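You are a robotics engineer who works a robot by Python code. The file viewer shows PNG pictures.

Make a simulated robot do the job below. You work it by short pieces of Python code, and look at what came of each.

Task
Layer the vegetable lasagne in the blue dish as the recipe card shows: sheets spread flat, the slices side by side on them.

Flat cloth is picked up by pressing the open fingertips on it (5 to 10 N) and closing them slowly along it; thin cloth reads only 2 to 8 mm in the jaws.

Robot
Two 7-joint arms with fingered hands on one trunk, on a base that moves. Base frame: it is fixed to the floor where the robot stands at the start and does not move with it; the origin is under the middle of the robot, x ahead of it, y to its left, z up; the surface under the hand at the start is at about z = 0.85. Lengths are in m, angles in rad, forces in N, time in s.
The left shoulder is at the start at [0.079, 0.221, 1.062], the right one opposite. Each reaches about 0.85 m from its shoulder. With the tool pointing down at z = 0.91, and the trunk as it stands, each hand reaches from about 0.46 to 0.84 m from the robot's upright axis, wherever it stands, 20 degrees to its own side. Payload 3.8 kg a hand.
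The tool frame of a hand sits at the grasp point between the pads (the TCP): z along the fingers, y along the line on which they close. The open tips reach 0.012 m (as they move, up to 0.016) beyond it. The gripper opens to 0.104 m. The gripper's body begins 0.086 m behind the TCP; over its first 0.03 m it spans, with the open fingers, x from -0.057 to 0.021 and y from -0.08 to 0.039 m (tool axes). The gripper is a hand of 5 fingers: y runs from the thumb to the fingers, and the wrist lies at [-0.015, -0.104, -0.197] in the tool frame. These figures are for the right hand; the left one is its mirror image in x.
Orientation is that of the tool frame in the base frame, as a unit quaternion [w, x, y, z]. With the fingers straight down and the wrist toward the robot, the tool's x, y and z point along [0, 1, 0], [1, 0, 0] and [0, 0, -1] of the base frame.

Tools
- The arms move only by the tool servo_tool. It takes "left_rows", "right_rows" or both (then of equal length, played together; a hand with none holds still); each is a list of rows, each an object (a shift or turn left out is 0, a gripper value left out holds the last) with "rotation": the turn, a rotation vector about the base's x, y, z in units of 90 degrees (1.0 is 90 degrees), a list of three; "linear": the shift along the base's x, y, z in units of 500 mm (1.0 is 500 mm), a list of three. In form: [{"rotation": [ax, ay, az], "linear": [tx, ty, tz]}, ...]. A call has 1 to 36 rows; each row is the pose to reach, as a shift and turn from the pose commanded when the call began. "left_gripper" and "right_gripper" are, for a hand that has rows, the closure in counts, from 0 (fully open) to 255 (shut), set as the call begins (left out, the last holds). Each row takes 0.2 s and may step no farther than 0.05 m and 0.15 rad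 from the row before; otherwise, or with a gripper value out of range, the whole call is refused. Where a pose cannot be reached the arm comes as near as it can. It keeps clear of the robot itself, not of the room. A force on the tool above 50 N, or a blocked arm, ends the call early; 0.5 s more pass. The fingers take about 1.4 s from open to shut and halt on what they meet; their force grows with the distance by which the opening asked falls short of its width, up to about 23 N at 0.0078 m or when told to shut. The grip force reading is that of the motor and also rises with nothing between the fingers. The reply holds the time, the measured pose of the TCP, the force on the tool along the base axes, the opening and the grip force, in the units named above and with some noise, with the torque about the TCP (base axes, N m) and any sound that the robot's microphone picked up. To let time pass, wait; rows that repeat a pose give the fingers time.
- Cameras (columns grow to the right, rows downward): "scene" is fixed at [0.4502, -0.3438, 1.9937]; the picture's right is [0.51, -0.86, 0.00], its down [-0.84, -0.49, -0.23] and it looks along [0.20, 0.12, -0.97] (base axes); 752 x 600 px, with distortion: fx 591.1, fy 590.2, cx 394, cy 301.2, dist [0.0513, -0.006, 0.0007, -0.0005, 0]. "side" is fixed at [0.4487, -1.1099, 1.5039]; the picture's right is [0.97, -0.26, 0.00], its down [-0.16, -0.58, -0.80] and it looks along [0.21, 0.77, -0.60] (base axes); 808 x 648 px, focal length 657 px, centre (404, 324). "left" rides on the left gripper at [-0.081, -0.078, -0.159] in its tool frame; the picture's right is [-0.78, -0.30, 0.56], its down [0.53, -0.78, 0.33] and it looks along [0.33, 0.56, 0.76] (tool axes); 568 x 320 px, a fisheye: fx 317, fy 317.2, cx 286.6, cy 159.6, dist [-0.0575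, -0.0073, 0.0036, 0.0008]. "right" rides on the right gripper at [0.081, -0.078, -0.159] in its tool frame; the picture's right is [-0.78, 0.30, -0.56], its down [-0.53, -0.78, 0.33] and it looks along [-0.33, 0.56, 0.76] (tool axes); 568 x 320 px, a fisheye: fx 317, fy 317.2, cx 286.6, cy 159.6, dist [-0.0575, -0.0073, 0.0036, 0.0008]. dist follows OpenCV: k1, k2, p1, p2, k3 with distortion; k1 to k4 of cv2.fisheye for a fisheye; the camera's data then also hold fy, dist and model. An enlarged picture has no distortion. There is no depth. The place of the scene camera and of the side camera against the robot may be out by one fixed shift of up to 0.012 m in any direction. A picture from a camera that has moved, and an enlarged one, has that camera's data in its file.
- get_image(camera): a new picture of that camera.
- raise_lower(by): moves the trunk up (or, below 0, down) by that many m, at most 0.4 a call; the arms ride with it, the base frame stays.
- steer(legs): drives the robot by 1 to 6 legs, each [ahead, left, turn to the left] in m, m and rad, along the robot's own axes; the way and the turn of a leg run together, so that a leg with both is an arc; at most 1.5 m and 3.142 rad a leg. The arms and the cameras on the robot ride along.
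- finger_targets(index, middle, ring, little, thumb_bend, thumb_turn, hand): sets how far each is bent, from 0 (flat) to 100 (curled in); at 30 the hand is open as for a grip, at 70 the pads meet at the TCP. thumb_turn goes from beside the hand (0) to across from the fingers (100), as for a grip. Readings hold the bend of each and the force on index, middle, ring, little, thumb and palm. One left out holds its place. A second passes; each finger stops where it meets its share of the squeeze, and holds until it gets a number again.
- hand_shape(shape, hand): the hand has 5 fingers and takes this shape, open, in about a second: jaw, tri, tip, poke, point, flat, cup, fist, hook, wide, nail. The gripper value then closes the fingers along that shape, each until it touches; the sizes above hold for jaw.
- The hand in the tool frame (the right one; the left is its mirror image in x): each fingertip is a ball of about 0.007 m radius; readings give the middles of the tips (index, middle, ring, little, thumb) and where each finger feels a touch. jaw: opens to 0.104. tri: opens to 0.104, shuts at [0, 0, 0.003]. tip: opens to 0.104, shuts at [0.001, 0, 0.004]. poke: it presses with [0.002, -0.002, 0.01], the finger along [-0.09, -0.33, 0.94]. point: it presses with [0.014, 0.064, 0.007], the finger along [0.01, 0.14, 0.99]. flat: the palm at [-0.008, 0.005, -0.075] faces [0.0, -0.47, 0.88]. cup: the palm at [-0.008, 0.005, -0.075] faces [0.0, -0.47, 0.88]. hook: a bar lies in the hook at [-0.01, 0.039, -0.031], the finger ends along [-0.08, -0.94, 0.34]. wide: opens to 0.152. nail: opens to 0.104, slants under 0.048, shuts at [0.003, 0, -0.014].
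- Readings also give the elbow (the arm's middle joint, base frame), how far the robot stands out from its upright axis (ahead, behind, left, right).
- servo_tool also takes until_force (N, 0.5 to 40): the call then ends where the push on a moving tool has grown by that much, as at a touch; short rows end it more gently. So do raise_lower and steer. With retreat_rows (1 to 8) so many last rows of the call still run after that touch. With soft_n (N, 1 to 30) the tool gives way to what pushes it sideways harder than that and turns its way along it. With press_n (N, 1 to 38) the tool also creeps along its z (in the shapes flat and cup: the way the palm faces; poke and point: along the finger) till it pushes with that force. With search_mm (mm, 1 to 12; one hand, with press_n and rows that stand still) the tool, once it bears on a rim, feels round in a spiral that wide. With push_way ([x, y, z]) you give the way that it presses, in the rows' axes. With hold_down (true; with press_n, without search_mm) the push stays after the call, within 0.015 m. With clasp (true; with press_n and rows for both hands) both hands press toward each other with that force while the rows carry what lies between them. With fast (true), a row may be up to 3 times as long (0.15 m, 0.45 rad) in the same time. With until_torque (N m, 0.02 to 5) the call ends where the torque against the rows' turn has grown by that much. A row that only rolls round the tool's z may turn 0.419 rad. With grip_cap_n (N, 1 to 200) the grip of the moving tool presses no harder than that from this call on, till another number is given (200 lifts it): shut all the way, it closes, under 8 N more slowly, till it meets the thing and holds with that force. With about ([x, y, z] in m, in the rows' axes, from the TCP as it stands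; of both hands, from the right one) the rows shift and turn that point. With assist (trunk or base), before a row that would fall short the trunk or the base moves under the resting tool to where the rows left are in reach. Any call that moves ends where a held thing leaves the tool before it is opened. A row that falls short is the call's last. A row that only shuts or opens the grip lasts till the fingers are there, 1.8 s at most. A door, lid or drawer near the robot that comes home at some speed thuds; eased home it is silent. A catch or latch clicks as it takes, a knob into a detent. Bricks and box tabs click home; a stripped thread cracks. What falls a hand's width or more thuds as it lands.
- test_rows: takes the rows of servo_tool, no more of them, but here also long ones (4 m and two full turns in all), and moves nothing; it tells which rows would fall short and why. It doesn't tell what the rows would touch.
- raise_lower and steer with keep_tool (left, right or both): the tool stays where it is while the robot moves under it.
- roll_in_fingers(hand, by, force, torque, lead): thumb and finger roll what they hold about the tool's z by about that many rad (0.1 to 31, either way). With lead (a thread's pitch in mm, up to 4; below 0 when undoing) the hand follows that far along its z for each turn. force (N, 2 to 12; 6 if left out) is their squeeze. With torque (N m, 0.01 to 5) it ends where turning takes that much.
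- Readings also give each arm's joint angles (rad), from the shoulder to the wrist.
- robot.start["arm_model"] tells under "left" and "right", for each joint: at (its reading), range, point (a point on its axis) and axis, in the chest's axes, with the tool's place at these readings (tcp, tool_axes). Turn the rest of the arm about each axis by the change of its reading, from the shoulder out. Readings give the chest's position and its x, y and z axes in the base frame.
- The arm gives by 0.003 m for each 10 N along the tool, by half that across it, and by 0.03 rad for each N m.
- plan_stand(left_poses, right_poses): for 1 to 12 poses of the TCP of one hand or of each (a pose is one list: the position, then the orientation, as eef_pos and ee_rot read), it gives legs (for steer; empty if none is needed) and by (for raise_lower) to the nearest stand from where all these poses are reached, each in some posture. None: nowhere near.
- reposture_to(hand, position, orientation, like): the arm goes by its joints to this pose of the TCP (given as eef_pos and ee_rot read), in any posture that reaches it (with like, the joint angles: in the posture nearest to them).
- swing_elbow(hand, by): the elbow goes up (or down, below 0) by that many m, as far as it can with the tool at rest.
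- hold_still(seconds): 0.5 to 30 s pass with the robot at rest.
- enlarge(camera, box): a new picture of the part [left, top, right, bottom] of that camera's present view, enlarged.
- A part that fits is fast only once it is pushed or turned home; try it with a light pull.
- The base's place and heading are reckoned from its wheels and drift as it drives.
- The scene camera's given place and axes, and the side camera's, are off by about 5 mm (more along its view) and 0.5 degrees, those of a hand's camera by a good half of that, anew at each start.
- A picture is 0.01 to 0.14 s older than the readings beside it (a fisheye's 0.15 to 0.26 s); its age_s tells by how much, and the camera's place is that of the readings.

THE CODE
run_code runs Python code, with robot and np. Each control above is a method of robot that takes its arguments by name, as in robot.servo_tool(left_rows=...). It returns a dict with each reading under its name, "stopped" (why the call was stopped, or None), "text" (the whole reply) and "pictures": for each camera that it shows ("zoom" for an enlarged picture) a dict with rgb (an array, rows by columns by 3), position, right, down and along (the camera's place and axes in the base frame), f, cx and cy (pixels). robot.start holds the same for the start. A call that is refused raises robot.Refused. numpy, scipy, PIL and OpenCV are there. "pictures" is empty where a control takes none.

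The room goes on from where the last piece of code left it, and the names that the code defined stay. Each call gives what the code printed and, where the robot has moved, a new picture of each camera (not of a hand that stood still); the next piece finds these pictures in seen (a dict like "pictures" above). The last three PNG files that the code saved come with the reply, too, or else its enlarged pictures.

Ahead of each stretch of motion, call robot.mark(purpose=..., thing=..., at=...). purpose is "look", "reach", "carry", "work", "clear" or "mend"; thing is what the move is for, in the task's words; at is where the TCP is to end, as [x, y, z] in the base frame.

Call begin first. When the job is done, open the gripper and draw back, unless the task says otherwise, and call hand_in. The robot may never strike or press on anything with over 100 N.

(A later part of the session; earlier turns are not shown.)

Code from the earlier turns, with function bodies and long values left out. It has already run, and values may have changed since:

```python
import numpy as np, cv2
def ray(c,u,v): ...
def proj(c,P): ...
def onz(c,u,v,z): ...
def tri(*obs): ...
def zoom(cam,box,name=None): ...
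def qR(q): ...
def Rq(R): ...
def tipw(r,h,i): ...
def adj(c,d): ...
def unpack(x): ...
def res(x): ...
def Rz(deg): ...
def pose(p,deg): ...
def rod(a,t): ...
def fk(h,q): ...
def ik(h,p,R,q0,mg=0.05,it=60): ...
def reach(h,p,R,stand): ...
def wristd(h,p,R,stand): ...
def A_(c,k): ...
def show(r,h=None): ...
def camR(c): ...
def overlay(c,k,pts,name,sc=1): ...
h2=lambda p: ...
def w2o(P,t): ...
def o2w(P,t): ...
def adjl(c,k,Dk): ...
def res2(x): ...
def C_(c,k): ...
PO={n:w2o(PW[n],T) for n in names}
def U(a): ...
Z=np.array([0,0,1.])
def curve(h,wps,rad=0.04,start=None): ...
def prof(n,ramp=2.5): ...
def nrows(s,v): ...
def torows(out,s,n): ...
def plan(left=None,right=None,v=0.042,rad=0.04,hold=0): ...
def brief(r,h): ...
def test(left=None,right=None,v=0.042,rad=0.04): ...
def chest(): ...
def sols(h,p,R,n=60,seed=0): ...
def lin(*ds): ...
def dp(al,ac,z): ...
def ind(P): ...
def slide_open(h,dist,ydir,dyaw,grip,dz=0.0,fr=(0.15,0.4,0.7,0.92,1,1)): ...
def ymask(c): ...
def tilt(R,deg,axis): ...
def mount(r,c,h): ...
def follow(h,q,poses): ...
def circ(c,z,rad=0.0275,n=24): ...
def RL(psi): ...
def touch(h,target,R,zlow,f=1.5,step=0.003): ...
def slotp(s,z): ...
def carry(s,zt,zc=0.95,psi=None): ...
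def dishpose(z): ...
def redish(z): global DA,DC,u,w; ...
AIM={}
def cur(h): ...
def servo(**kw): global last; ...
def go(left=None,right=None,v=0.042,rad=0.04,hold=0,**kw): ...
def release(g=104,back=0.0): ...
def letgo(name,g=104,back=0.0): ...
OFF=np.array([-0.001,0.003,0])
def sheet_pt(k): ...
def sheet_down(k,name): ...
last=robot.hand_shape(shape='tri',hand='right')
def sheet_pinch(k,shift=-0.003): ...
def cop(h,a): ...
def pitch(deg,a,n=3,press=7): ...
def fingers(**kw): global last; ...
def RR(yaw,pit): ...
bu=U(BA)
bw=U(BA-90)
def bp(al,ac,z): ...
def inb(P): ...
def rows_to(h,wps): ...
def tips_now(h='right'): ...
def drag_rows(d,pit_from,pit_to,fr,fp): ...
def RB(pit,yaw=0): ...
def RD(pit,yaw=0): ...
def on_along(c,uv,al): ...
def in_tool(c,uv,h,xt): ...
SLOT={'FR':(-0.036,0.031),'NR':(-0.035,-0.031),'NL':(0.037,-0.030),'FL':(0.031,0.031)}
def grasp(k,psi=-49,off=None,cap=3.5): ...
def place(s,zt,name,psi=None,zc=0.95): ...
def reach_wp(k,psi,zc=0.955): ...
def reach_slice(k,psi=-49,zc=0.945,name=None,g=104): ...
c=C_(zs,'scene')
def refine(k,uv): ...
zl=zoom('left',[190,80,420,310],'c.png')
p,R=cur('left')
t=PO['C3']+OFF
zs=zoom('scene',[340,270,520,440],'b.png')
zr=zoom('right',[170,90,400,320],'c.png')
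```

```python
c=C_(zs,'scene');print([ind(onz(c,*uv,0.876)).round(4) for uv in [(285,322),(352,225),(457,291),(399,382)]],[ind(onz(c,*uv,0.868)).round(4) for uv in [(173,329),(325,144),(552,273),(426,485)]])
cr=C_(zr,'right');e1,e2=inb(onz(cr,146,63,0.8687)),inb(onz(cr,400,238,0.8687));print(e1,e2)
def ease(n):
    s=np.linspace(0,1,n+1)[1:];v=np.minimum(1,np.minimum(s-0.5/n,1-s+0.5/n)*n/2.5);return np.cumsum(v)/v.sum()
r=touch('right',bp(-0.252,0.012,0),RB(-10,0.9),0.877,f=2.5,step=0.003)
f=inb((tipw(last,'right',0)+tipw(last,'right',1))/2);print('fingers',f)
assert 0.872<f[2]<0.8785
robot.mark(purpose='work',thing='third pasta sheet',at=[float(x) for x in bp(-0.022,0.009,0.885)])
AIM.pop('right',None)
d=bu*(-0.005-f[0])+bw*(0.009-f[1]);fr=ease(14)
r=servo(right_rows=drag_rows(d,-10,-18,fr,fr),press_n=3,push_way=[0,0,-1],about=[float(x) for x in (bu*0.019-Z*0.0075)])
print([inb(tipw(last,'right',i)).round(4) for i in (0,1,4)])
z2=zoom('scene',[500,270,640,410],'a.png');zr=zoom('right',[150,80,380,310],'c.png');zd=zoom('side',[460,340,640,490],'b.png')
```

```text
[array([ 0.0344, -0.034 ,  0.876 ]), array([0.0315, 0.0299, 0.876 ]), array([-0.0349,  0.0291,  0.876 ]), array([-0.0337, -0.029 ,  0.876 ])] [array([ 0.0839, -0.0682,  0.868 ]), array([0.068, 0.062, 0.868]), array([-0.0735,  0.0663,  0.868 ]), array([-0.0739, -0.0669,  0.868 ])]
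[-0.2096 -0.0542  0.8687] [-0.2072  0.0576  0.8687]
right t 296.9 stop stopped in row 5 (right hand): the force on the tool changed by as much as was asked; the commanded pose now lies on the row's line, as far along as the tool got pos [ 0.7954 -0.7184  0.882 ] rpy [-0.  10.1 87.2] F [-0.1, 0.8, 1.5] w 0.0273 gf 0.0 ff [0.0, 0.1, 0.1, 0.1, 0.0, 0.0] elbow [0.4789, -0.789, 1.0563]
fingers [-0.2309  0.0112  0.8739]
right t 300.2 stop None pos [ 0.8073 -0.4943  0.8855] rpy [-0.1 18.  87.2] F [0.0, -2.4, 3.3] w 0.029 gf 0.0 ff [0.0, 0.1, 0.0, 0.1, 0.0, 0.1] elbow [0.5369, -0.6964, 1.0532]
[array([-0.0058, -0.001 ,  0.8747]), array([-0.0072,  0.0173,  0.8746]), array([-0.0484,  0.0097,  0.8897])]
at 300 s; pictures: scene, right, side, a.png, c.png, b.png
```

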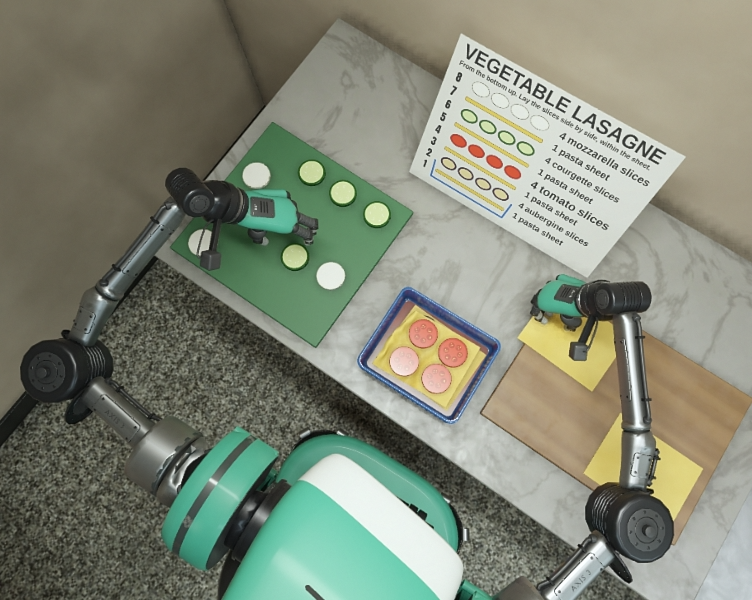

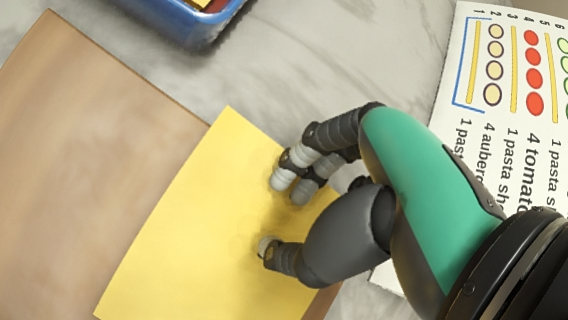

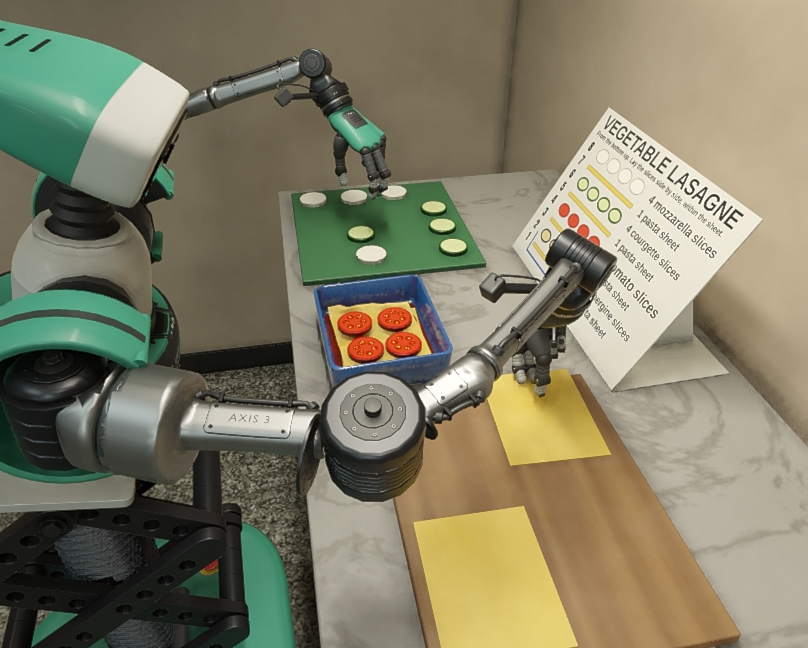

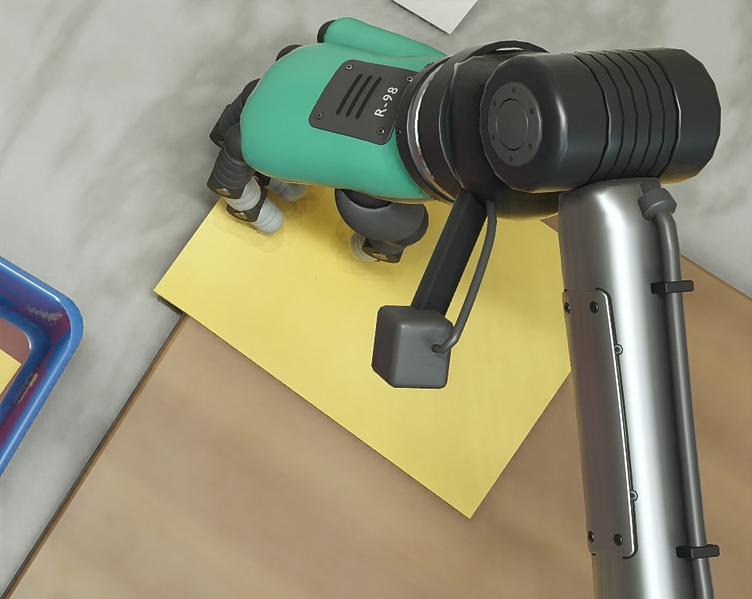

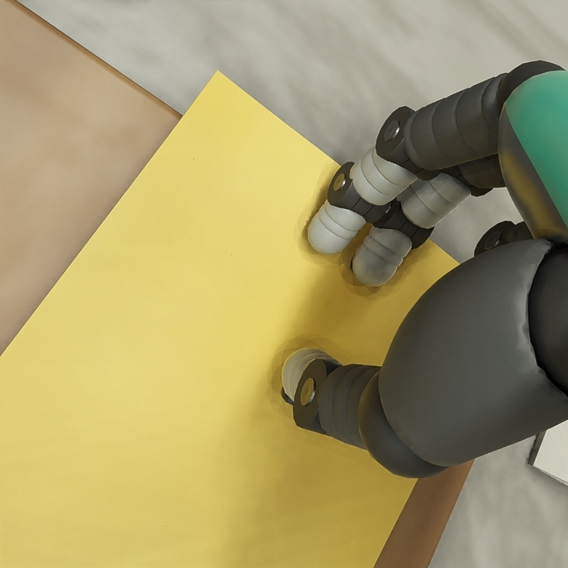

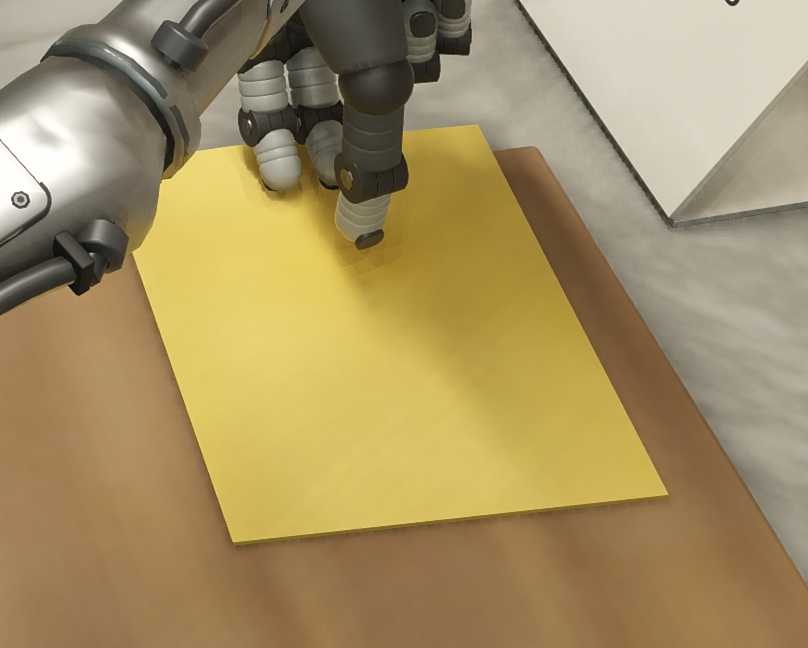

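```python
cs,cd,cr=C_(z2,'scene'),C_(zd,'side'),C_(zr,'right')
for n,o in dict(sn=[(cs,153,291),(cr,218,70)],nb=[(cs,470,518),(cd,234,543)]).items():
    P,e=tri(*o);print(n,inb(P).round(4),e)
print('near',inb(onz(cs,153,291,0.868)).round(4),'fb',inb(onz(cd,668,494,0.869)).round(4),'far',[inb(onz(cd,478,125,z)).round(4) for z in (0.865,0.869)],'edge mid side',[inb(onz(cd,200,151,z)).round(4) for z in (0.865,0.869)])
```

```text
sn [ 0.019  -0.0561  0.8674] [0.0017, 0.0017]
nb [-0.1488 -0.0655  0.8692] [0.0001, 0.0001]
near [ 0.0184 -0.0579  0.868 ] fb [-0.1549  0.0655  0.869 ] far [array([0.0157, 0.0768, 0.865 ]), array([0.0115, 0.0744, 0.869 ])] edge mid side [array([ 0.0208, -0.0207,  0.865 ]), array([ 0.0165, -0.0224,  0.869 ])]
at 300 s; pictures: none, as the robot has not moved
```

```python
AIM.pop('right',None)
r=servo(right_rows=lin(bu*0.0035,bu*0.0045+Z*0.004))
robot.mark(purpose='reach',thing='third pasta sheet',at=[float(x) for x in bp(0.001,0.009,0.879)])
YW=-2.7
wp=[(bp(-0.008,0.009,0.8965),RB(-25,-0.5)),(bp(0.020,0.009,0.896),RB(-38,YW)),(bp(0.022,0.009,0.880),RB(-42,YW)),(bp(0.001,0.009,0.8792),RB(-42,YW))]
r=go(right=wp,v=0.013,rad=0.008)
print([inb(tipw(last,'right',i)).round(4) for i in (0,1,4)])
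zd=zoom('side',[470,330,620,450],'b.png');zr=zoom('right',[170,110,370,290],'a.png')
```

```text
right t 301.2 stop None pos [ 0.8057 -0.4871  0.8874] rpy [-0.1 18.  87.2] F [-0.2, 0.5, 0.9] w 0.0275 gf 0.0 ff [0.0, 0.0, 0.1, 0.0, 0.0, 0.0] elbow [0.5352, -0.6925, 1.0554]
right t 304.5 stop None pos [ 0.8104 -0.4691  0.8802] rpy [ 0.4 42.4 83.8] F [-0.3, 0.2, -0.2] w 0.0283 gf 0.2 ff [0.0, 0.0, 0.0, 0.0, 0.0, 0.0] elbow [0.5563, -0.5904, 1.0777]
[array([0.0125, 0.0026, 0.8633]), array([0.0114, 0.0196, 0.8625]), array([-0.0193,  0.0099,  0.8933])]
at 305 s; pictures: scene, right, side, b.png, a.png
```

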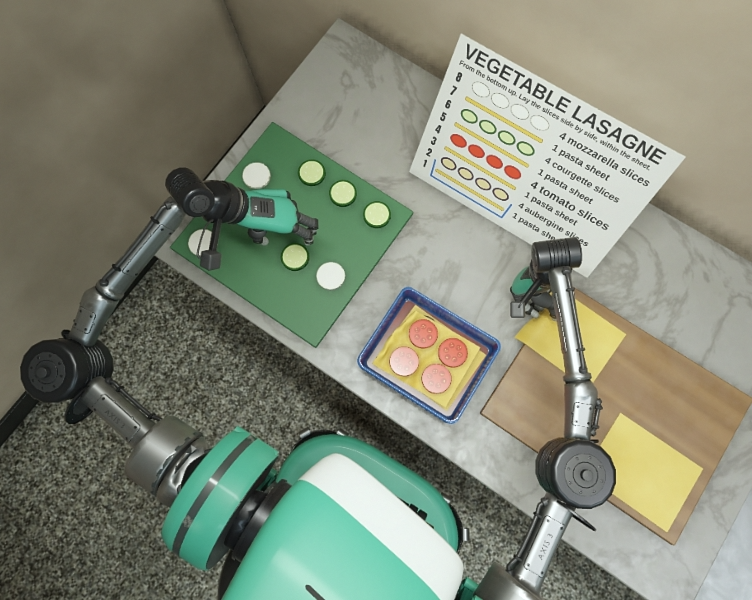

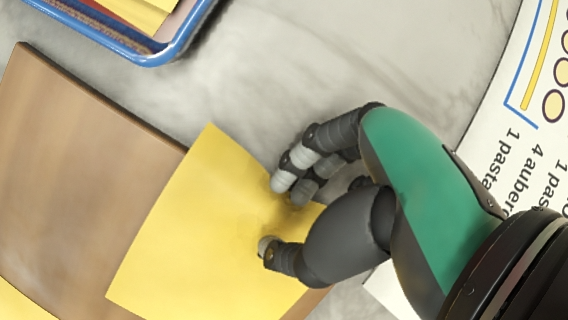

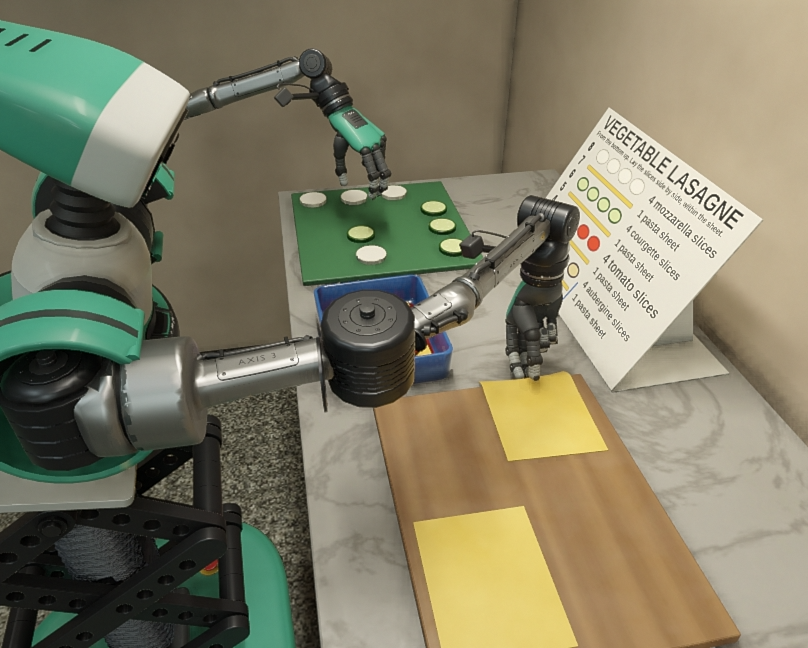

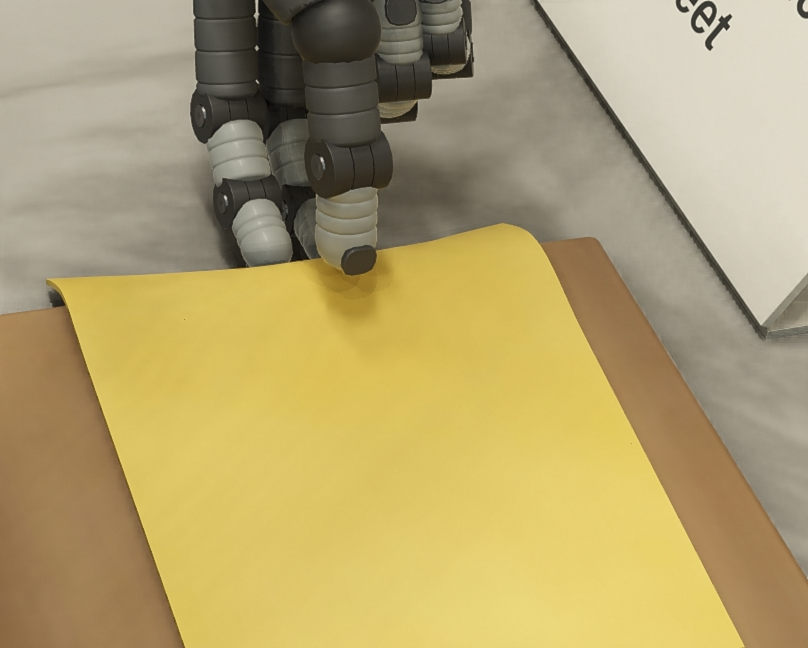

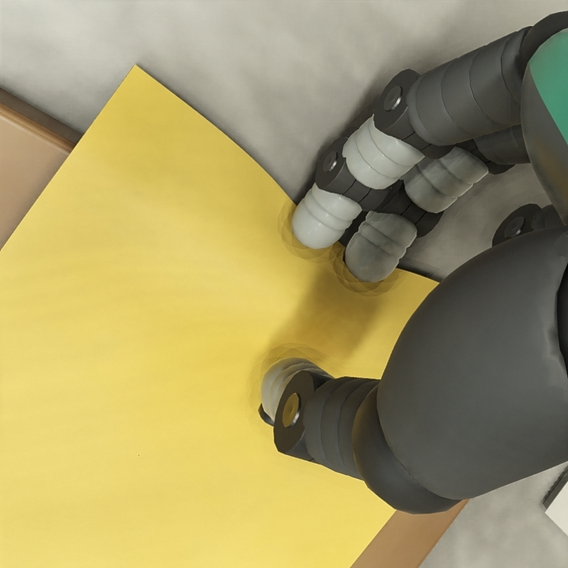

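```python
z2=zoom('scene',[500,290,570,360],'c.png');zr=zoom('right',[170,110,370,290],'a.png');zd=zoom('side',[470,330,620,450],'b.png')
cs,cd,cr=C_(z2,'scene'),C_(zd,'side'),C_(zr,'right')
P,e=tri((cd,47,280),(cr,136,65));print('near corner',inb(P).round(4),e)
for uv in [(210,122),(260,163),(295,203),(400,268),(438,280)]: print([inb(onz(cr,*uv,z)).round(4) for z in (0.854,0.858,0.862)])
sd=robot.get_image(camera='side')['pictures']['side'];c=C_(sd,'side');print(inb(onz(c,508.5,460.5,0.869)),inb(onz(c,607,449.5,0.869)))
```

```text
near corner [ 0.0224 -0.0557  0.8561] [0.0003, 0.0003]
[array([ 0.0193, -0.0325,  0.854 ]), array([ 0.02  , -0.0332,  0.858 ]), array([ 0.0207, -0.0339,  0.862 ])]
[array([ 0.0169, -0.0157,  0.854 ]), array([ 0.0176, -0.0167,  0.858 ]), array([ 0.0183, -0.0178,  0.862 ])]
[array([ 0.0124, -0.0016,  0.854 ]), array([ 0.0132, -0.0029,  0.858 ]), array([ 0.014 , -0.0042,  0.862 ])]
[array([0.0116, 0.0352, 0.854 ]), array([0.0124, 0.0331, 0.858 ]), array([0.0132, 0.031 , 0.862 ])]
[array([0.0142, 0.0473, 0.854 ]), array([0.0149, 0.045 , 0.858 ]), array([0.0157, 0.0427, 0.862 ])]
[-0.1401 -0.0653  0.869 ] [-0.1463  0.0639  0.869 ]
at 305 s; pictures: c.png, a.png, b.png
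```

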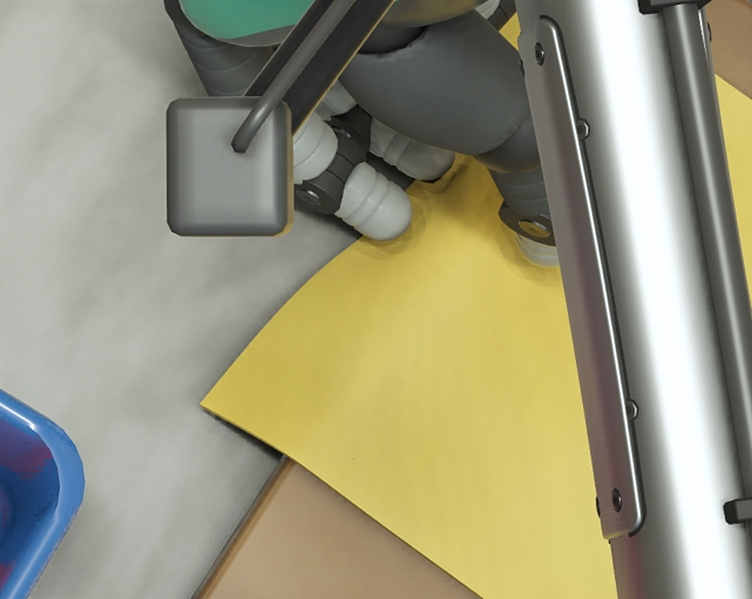

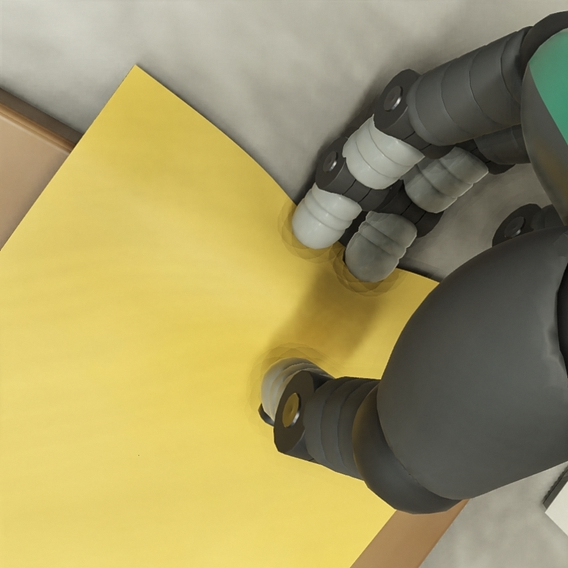

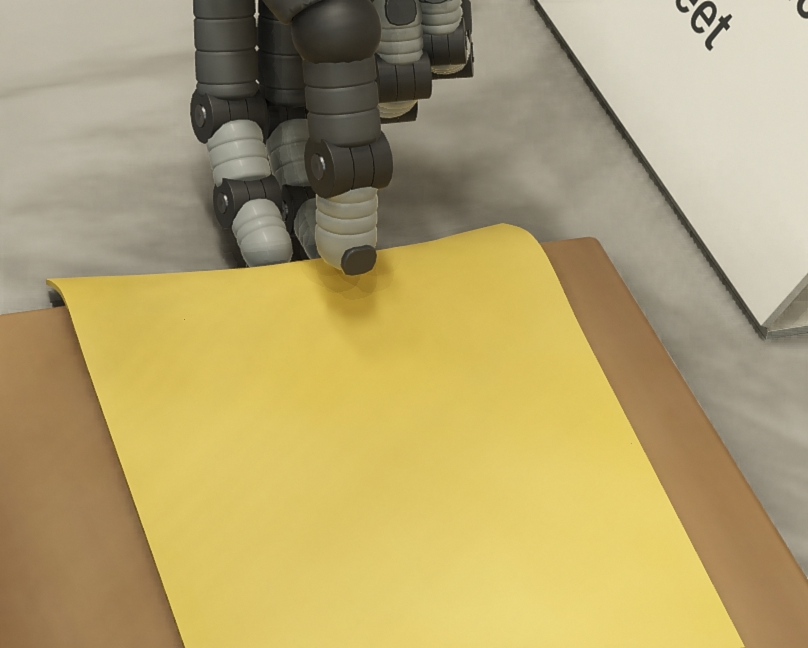

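```python
robot.mark(purpose='mend',thing='third pasta sheet',at=[float(x) for x in bp(-0.029,0.009,0.888)])
r=go(right=[(bp(0.003,0.009,0.897),RB(-38,YW)),(bp(-0.0195,0.009,0.8975),RB(-28,YW))],v=0.011,rad=0.007)
r=touch('right',bp(-0.0195,0.009,0),RB(-28,YW),0.884,f=2.0,step=0.003)
f=inb((tipw(last,'right',0)+tipw(last,'right',1))/2);print('fingers',f)
assert 0.871<f[2]<0.879
AIM.pop('right',None)
r=servo(right_rows=lin(-bu*0.001,-bu*0.004,-bu*0.008,-bu*0.0095,-bu*0.0095),press_n=3,push_way=[0,0,-1])
print([inb(tipw(last,'right',i)).round(4) for i in (0,1,4)])
z2=zoom('scene',[500,280,600,380],'c.png');zr=zoom('right',[170,110,370,290],'a.png');zd=zoom('side',[470,340,630,480],'b.png')
```

```text
right t 306.9 stop None pos [ 0.8086 -0.4892  0.9001] rpy [ 0.3 28.1 83.9] F [-0.5, 0.8, 0.3] w 0.0283 gf 0.0 ff [0.1, 0.1, 0.0, 0.0, 0.1, 0.0] elbow [0.5466, -0.6598, 1.0742]
right t 308.6 stop stopped in row 5 (right hand): the force on the tool changed by as much as was asked; the commanded pose now lies on the row's line, as far along as the tool got pos [ 0.809  -0.4898  0.888 ] rpy [ 0.3 28.1 83.9] F [0.4, 0.1, 1.6] w 0.0272 gf 0.0 ff [0.0, 0.0, 0.0, 0.0, 0.0, 0.0] elbow [0.5482, -0.6623, 1.0689]
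fingers [-0.0054  0.0104  0.8745]
right t 310.2 stop None pos [ 0.8084 -0.4967  0.8866] rpy [ 0.2 27.8 83.8] F [-0.1, 1.6, 3.4] w 0.027 gf 0.1 ff [0.0, 0.0, 0.0, 0.0, 0.0, 0.0] elbow [0.5485, -0.6685, 1.0652]
[array([-0.0122,  0.0031,  0.8742]), array([-0.0121,  0.018 ,  0.8731]), array([-0.0497,  0.0096,  0.8946])]
at 310 s; pictures: scene, right, side, c.png, a.png, b.png
```

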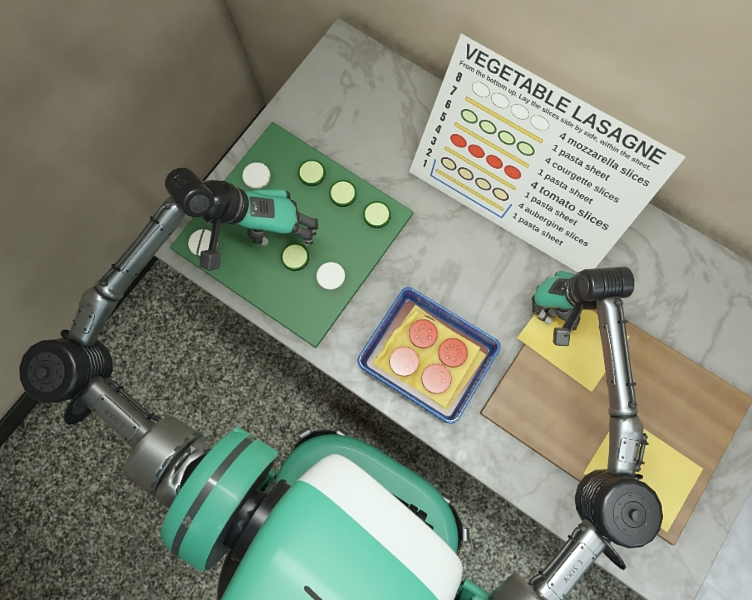

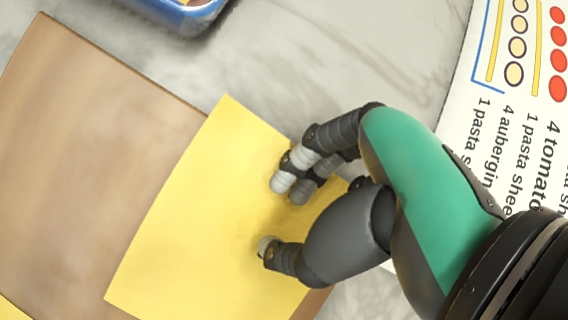

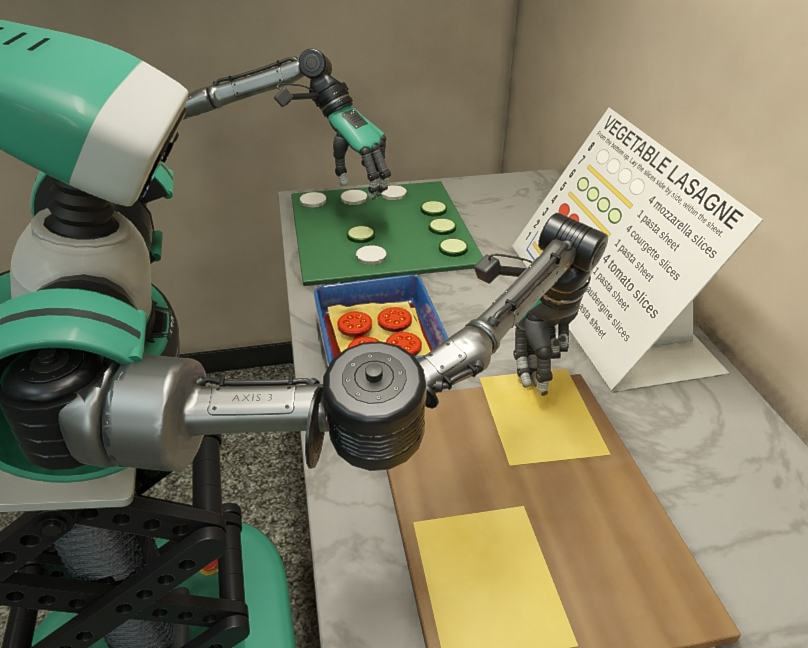

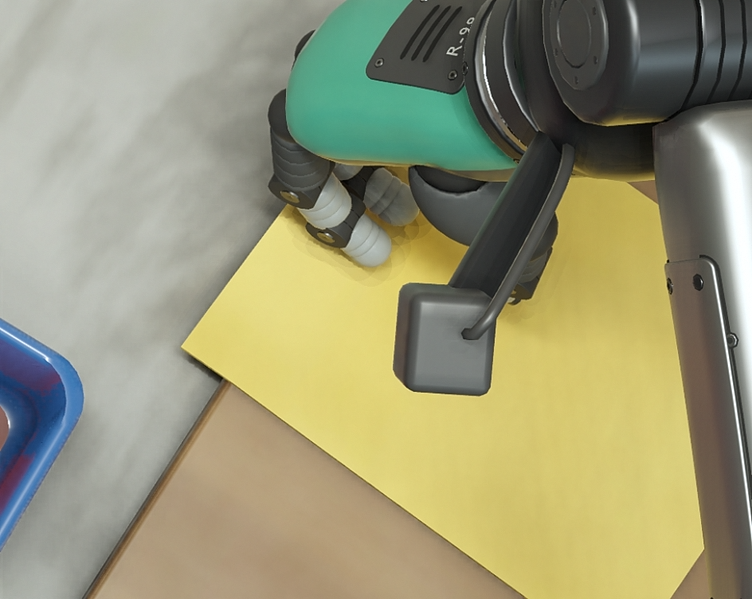

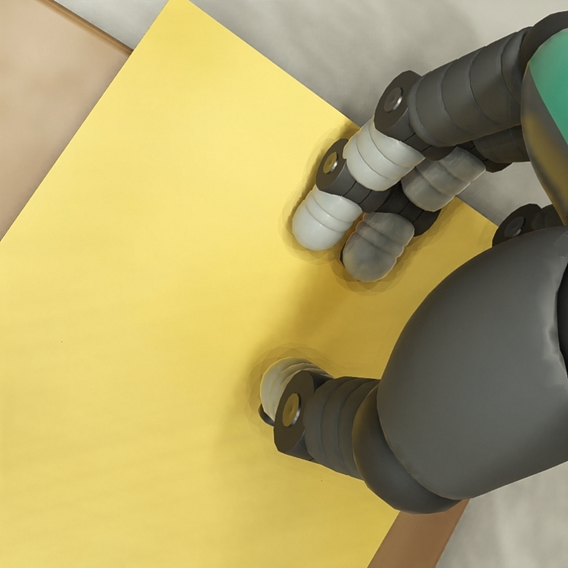

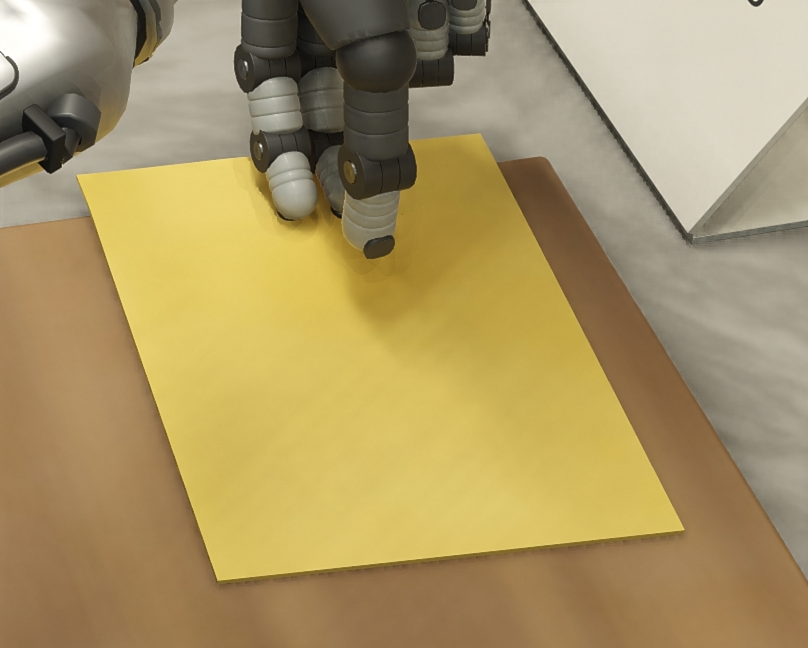

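```python
cs,cd=C_(z2,'scene'),C_(zd,'side')
P,e=tri((cs,181,347),(cd,77,175));print(inb(P).round(4),e,inb(onz(cd,481,134,0.868)).round(4),inb(onz(cd,218,581,0.869)).round(4),inb(onz(cd,684,530,0.869)).round(4))
AIM.pop('right',None)
robot.mark(purpose='reach',thing='third pasta sheet',at=[float(x) for x in bp(0.001,0.009,0.879)])
wp=[(bp(-0.028,0.009,0.899),RB(-29,YW)),(bp(0.022,0.009,0.901),RB(-39,YW)),(bp(0.025,0.009,0.879),RB(-41,YW))]
r=go(right=wp,v=0.014,rad=0.008)
print([inb(tipw(last,'right',i)).round(4) for i in (0,1,4)])
z2=zoom('scene',[500,280,600,380],'c.png');zr=zoom('right',[170,110,370,290],'a.png');zd=zoom('side',[470,340,630,480],'b.png')
```

```text
[ 0.0184 -0.0573  0.8674] [0.0004, 0.0004] [0.0126 0.0743 0.868 ] [-0.1482 -0.0663  0.869 ] [-0.155   0.0646  0.869 ]
right t 312.4 stop None pos [ 0.8102 -0.4454  0.8786] rpy [-0.5 41.5 83.1] F [-1.2, -0.4, 0.1] w 0.0285 gf 0.0 ff [0.0, 0.1, 0.1, 0.0, 0.0, 0.0] elbow [0.5529, -0.5735, 1.0758]
[array([0.0362, 0.0007, 0.8613]), array([0.0358, 0.0182, 0.8623]), array([0.0041, 0.008 , 0.8914])]
at 312 s; pictures: scene, right, side, c.png, a.png, b.png
```

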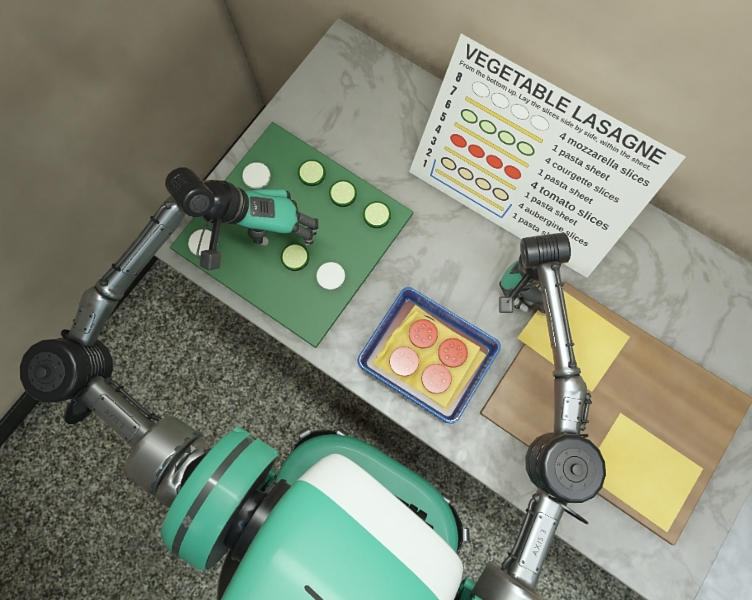

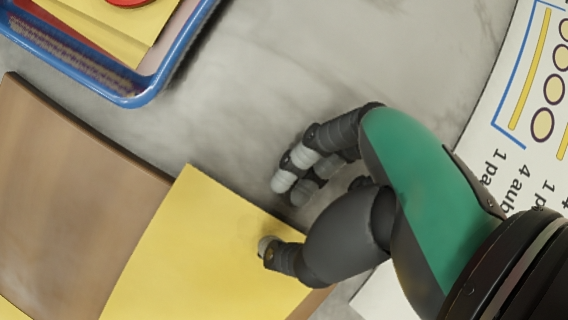

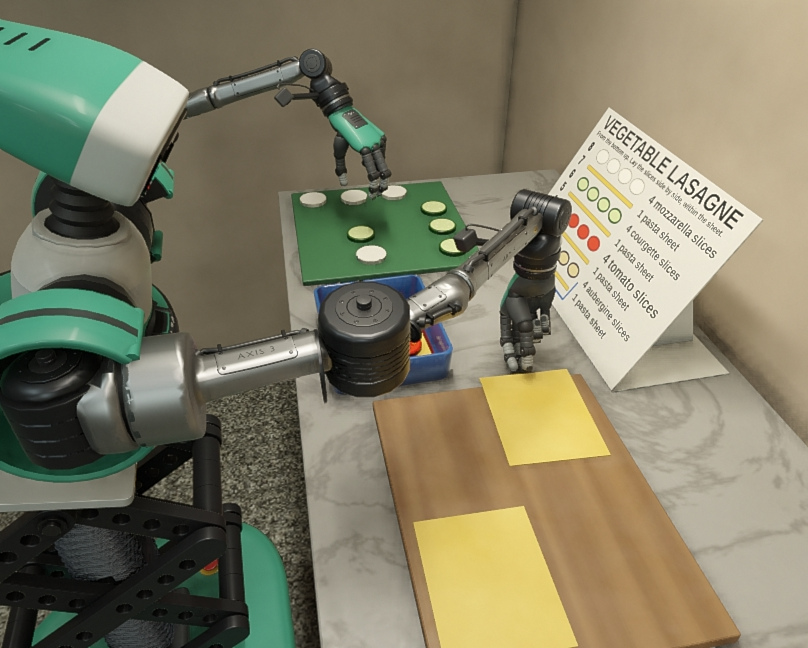

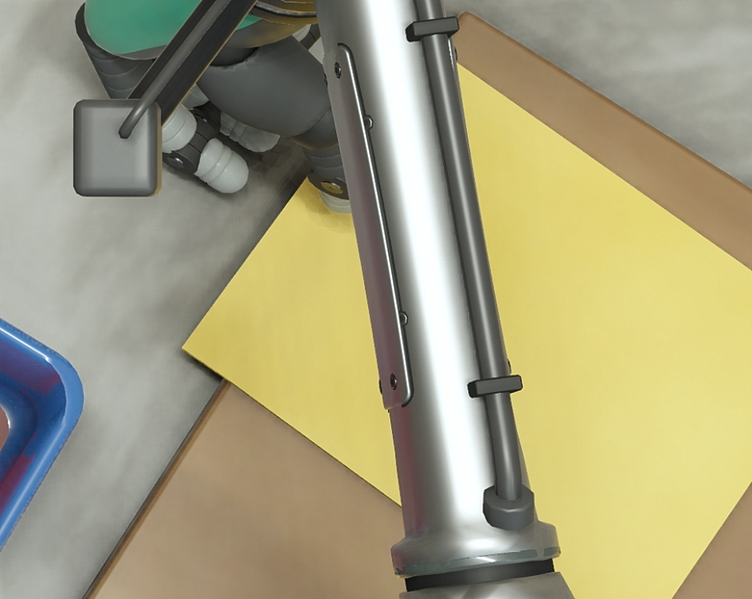

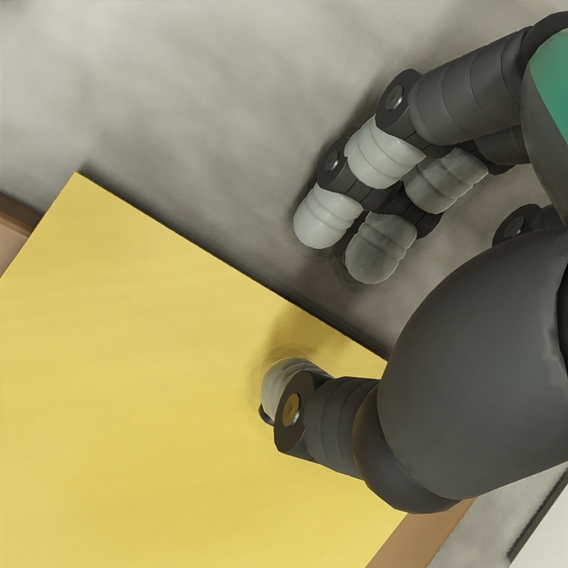

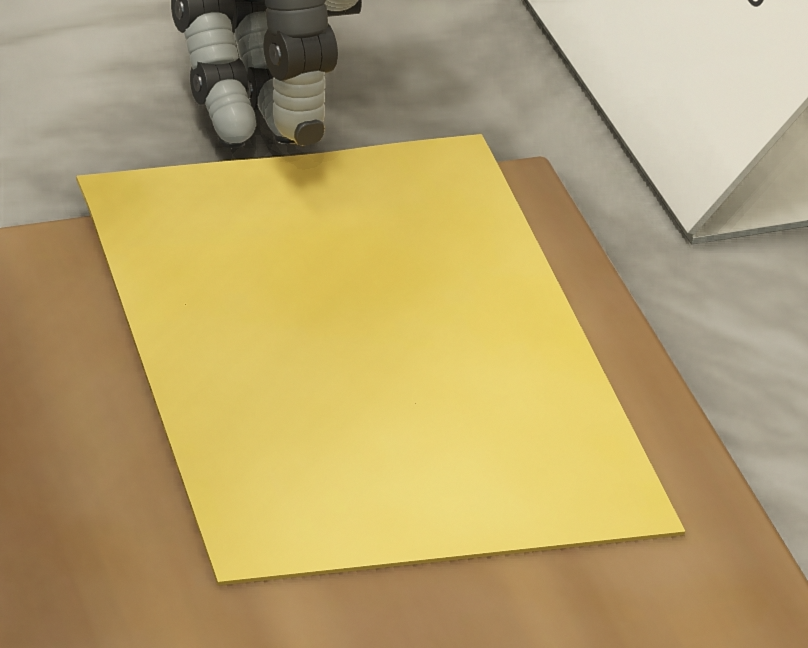

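```python
r=go(right=[(bp(0.012,0.009,0.8778),RB(-41,YW)),(bp(0.0005,0.009,0.8782),RB(-41,YW))],v=0.008,rad=0.004)
print([inb(tipw(last,'right',i)).round(4) for i in (0,1,4)])
zr=zoom('right',[170,110,370,290],'a.png');zd=zoom('side',[470,340,630,480],'b.png')
```

```text
right t 313.8 stop None pos [ 0.8109 -0.4704  0.8783] rpy [-0.4 41.4 83.1] F [-0.1, 0.0, -0.4] w 0.0286 gf 0.1 ff [0.0, 0.0, 0.1, 0.0, 0.0, 0.0] elbow [0.5548, -0.604, 1.0704]
[array([0.0114, 0.003 , 0.8611]), array([0.011 , 0.0205, 0.862 ]), array([-0.0208,  0.0103,  0.8911])]
at 314 s; pictures: scene, right, side, a.png, b.png
```

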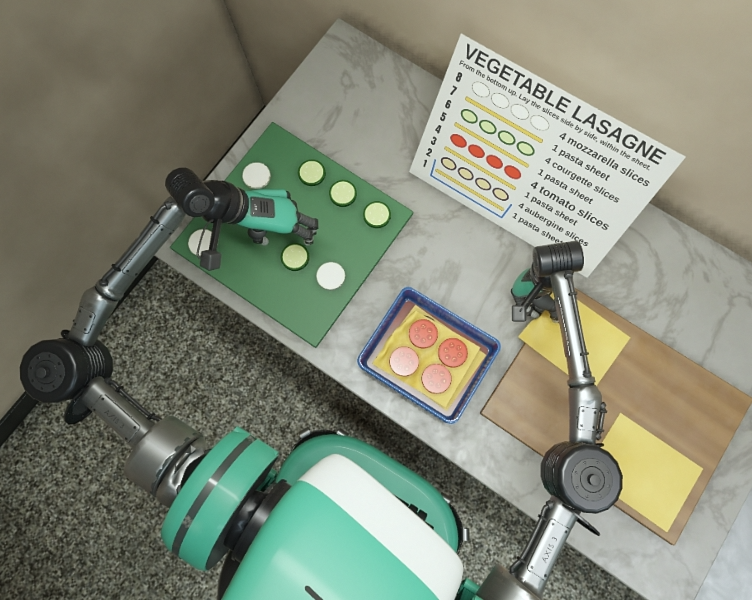

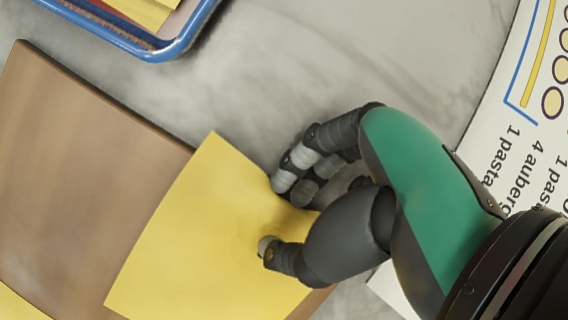

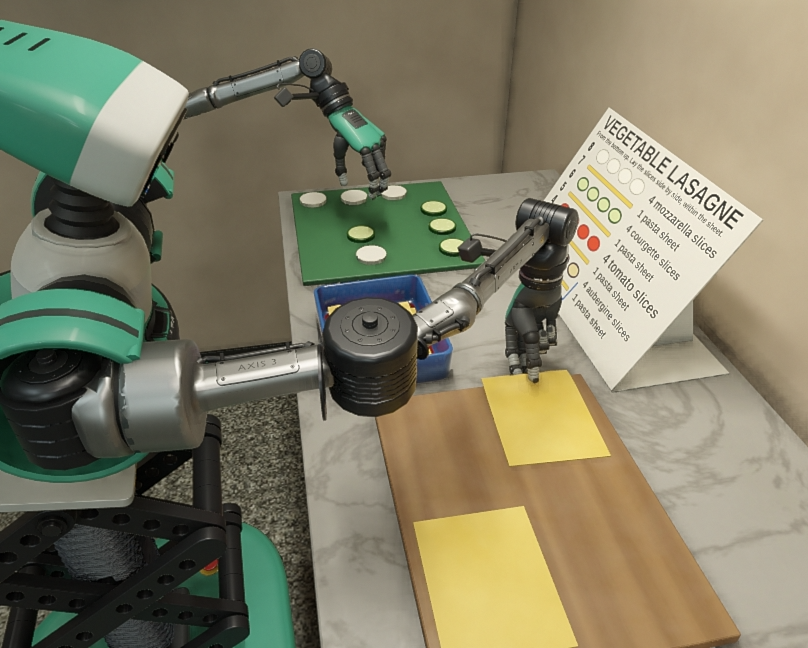

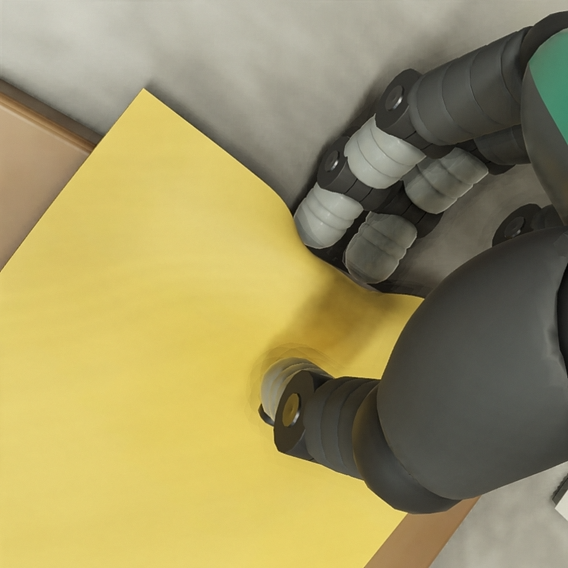

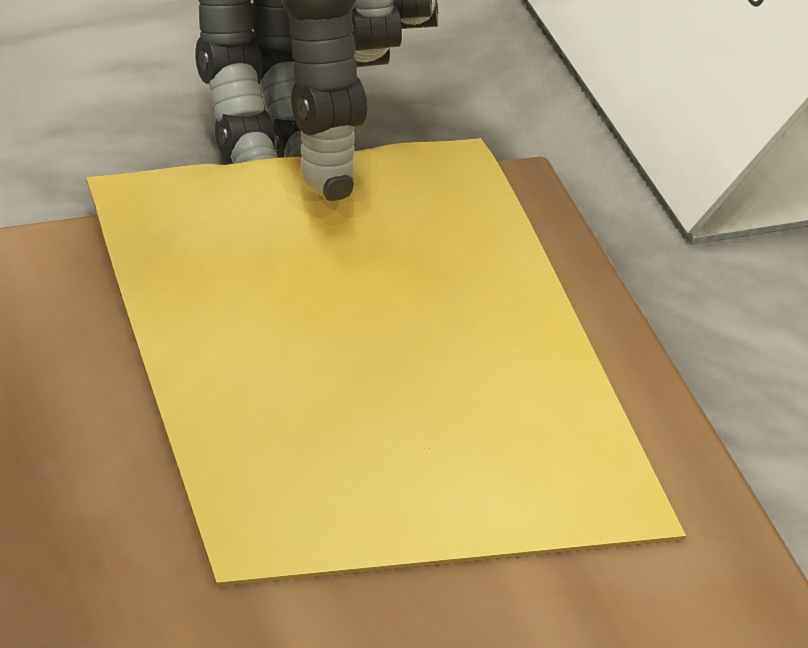

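```python
z2=zoom('scene',[510,295,560,345],'c.png');zr=zoom('right',[235,150,335,240],'a.png');zd=zoom('side',[490,350,560,405],'b.png')
print(last['right_finger forces'],last.get('right_touch'))
```

```text
[0.0, 0.0, 0.1, 0.0, 0.0, 0.0] None
at 314 s; pictures: c.png, a.png, b.png
```

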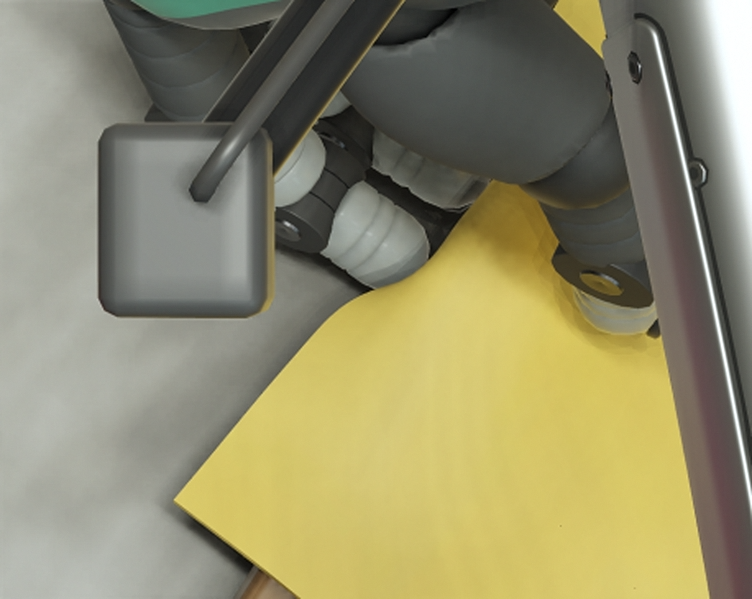

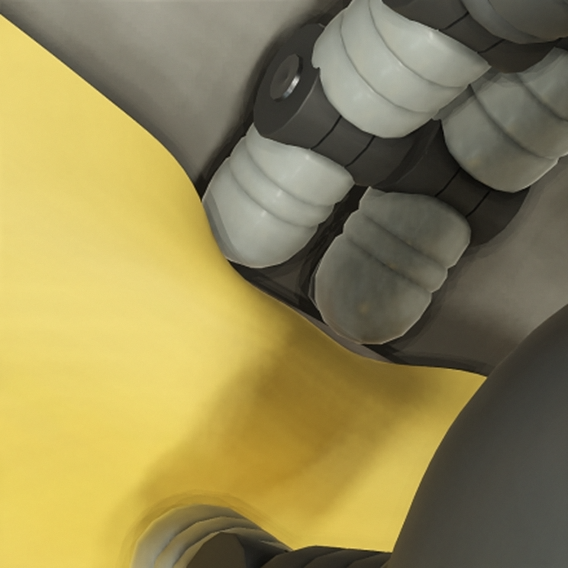

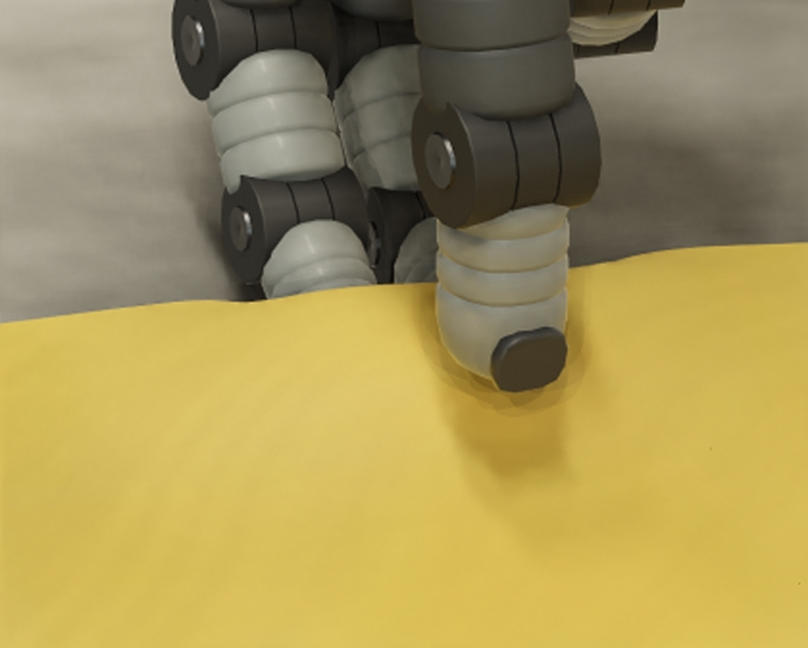

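```python
robot.mark(purpose='mend',thing='third pasta sheet',at=[float(x) for x in bp(-0.004,0.008,0.875)])
r=go(right=[(bp(0.015,0.006,0.879),RB(-39,YW)),(bp(0.017,-0.018,0.8795),RB(-36,YW))],v=0.011,rad=0.006)
r=touch('right',bp(0.016,-0.018,0),RB(-36,YW),0.870,f=1.2,step=0.0025)
print([inb(tipw(last,'right',i)).round(4) for i in (0,1,4)],last.get('right_touch'))
zr=zoom('right',[170,110,370,290],'a.png');zd=zoom('side',[470,340,630,480],'b.png');z2=zoom('scene',[500,280,600,380],'c.png')
```

```text
right t 315.3 stop None pos [ 0.7847 -0.4523  0.881 ] rpy [ 0.1 36.7 83.6] F [-0.8, -0.1, -0.7] w 0.0286 gf 0.0 ff [0.0, 0.0, 0.1, 0.0, 0.1, 0.1] elbow [0.5536, -0.6325, 1.069]
right t 316.7 stop stopped in row 4 (right hand): the force on the tool changed by as much as was asked; the commanded pose now lies on the row's line, as far along as the tool got pos [ 0.7831 -0.4538  0.874 ] rpy [ 0.  36.7 83.5] F [0.5, 1.1, 1.2] w 0.0284 gf 0.0 ff [0.1, 1.0, 0.0, 0.0, 0.1, 0.1] elbow [0.552, -0.6357, 1.0689]
[array([ 0.0275, -0.0259,  0.8579]), array([ 0.0265, -0.0088,  0.8586]), array([-0.007 , -0.0184,  0.8852])] [None, [-0.0081, 0.04, 0.0006], None, None, None]
at 317 s; pictures: scene, right, side, a.png, b.png, c.png
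```

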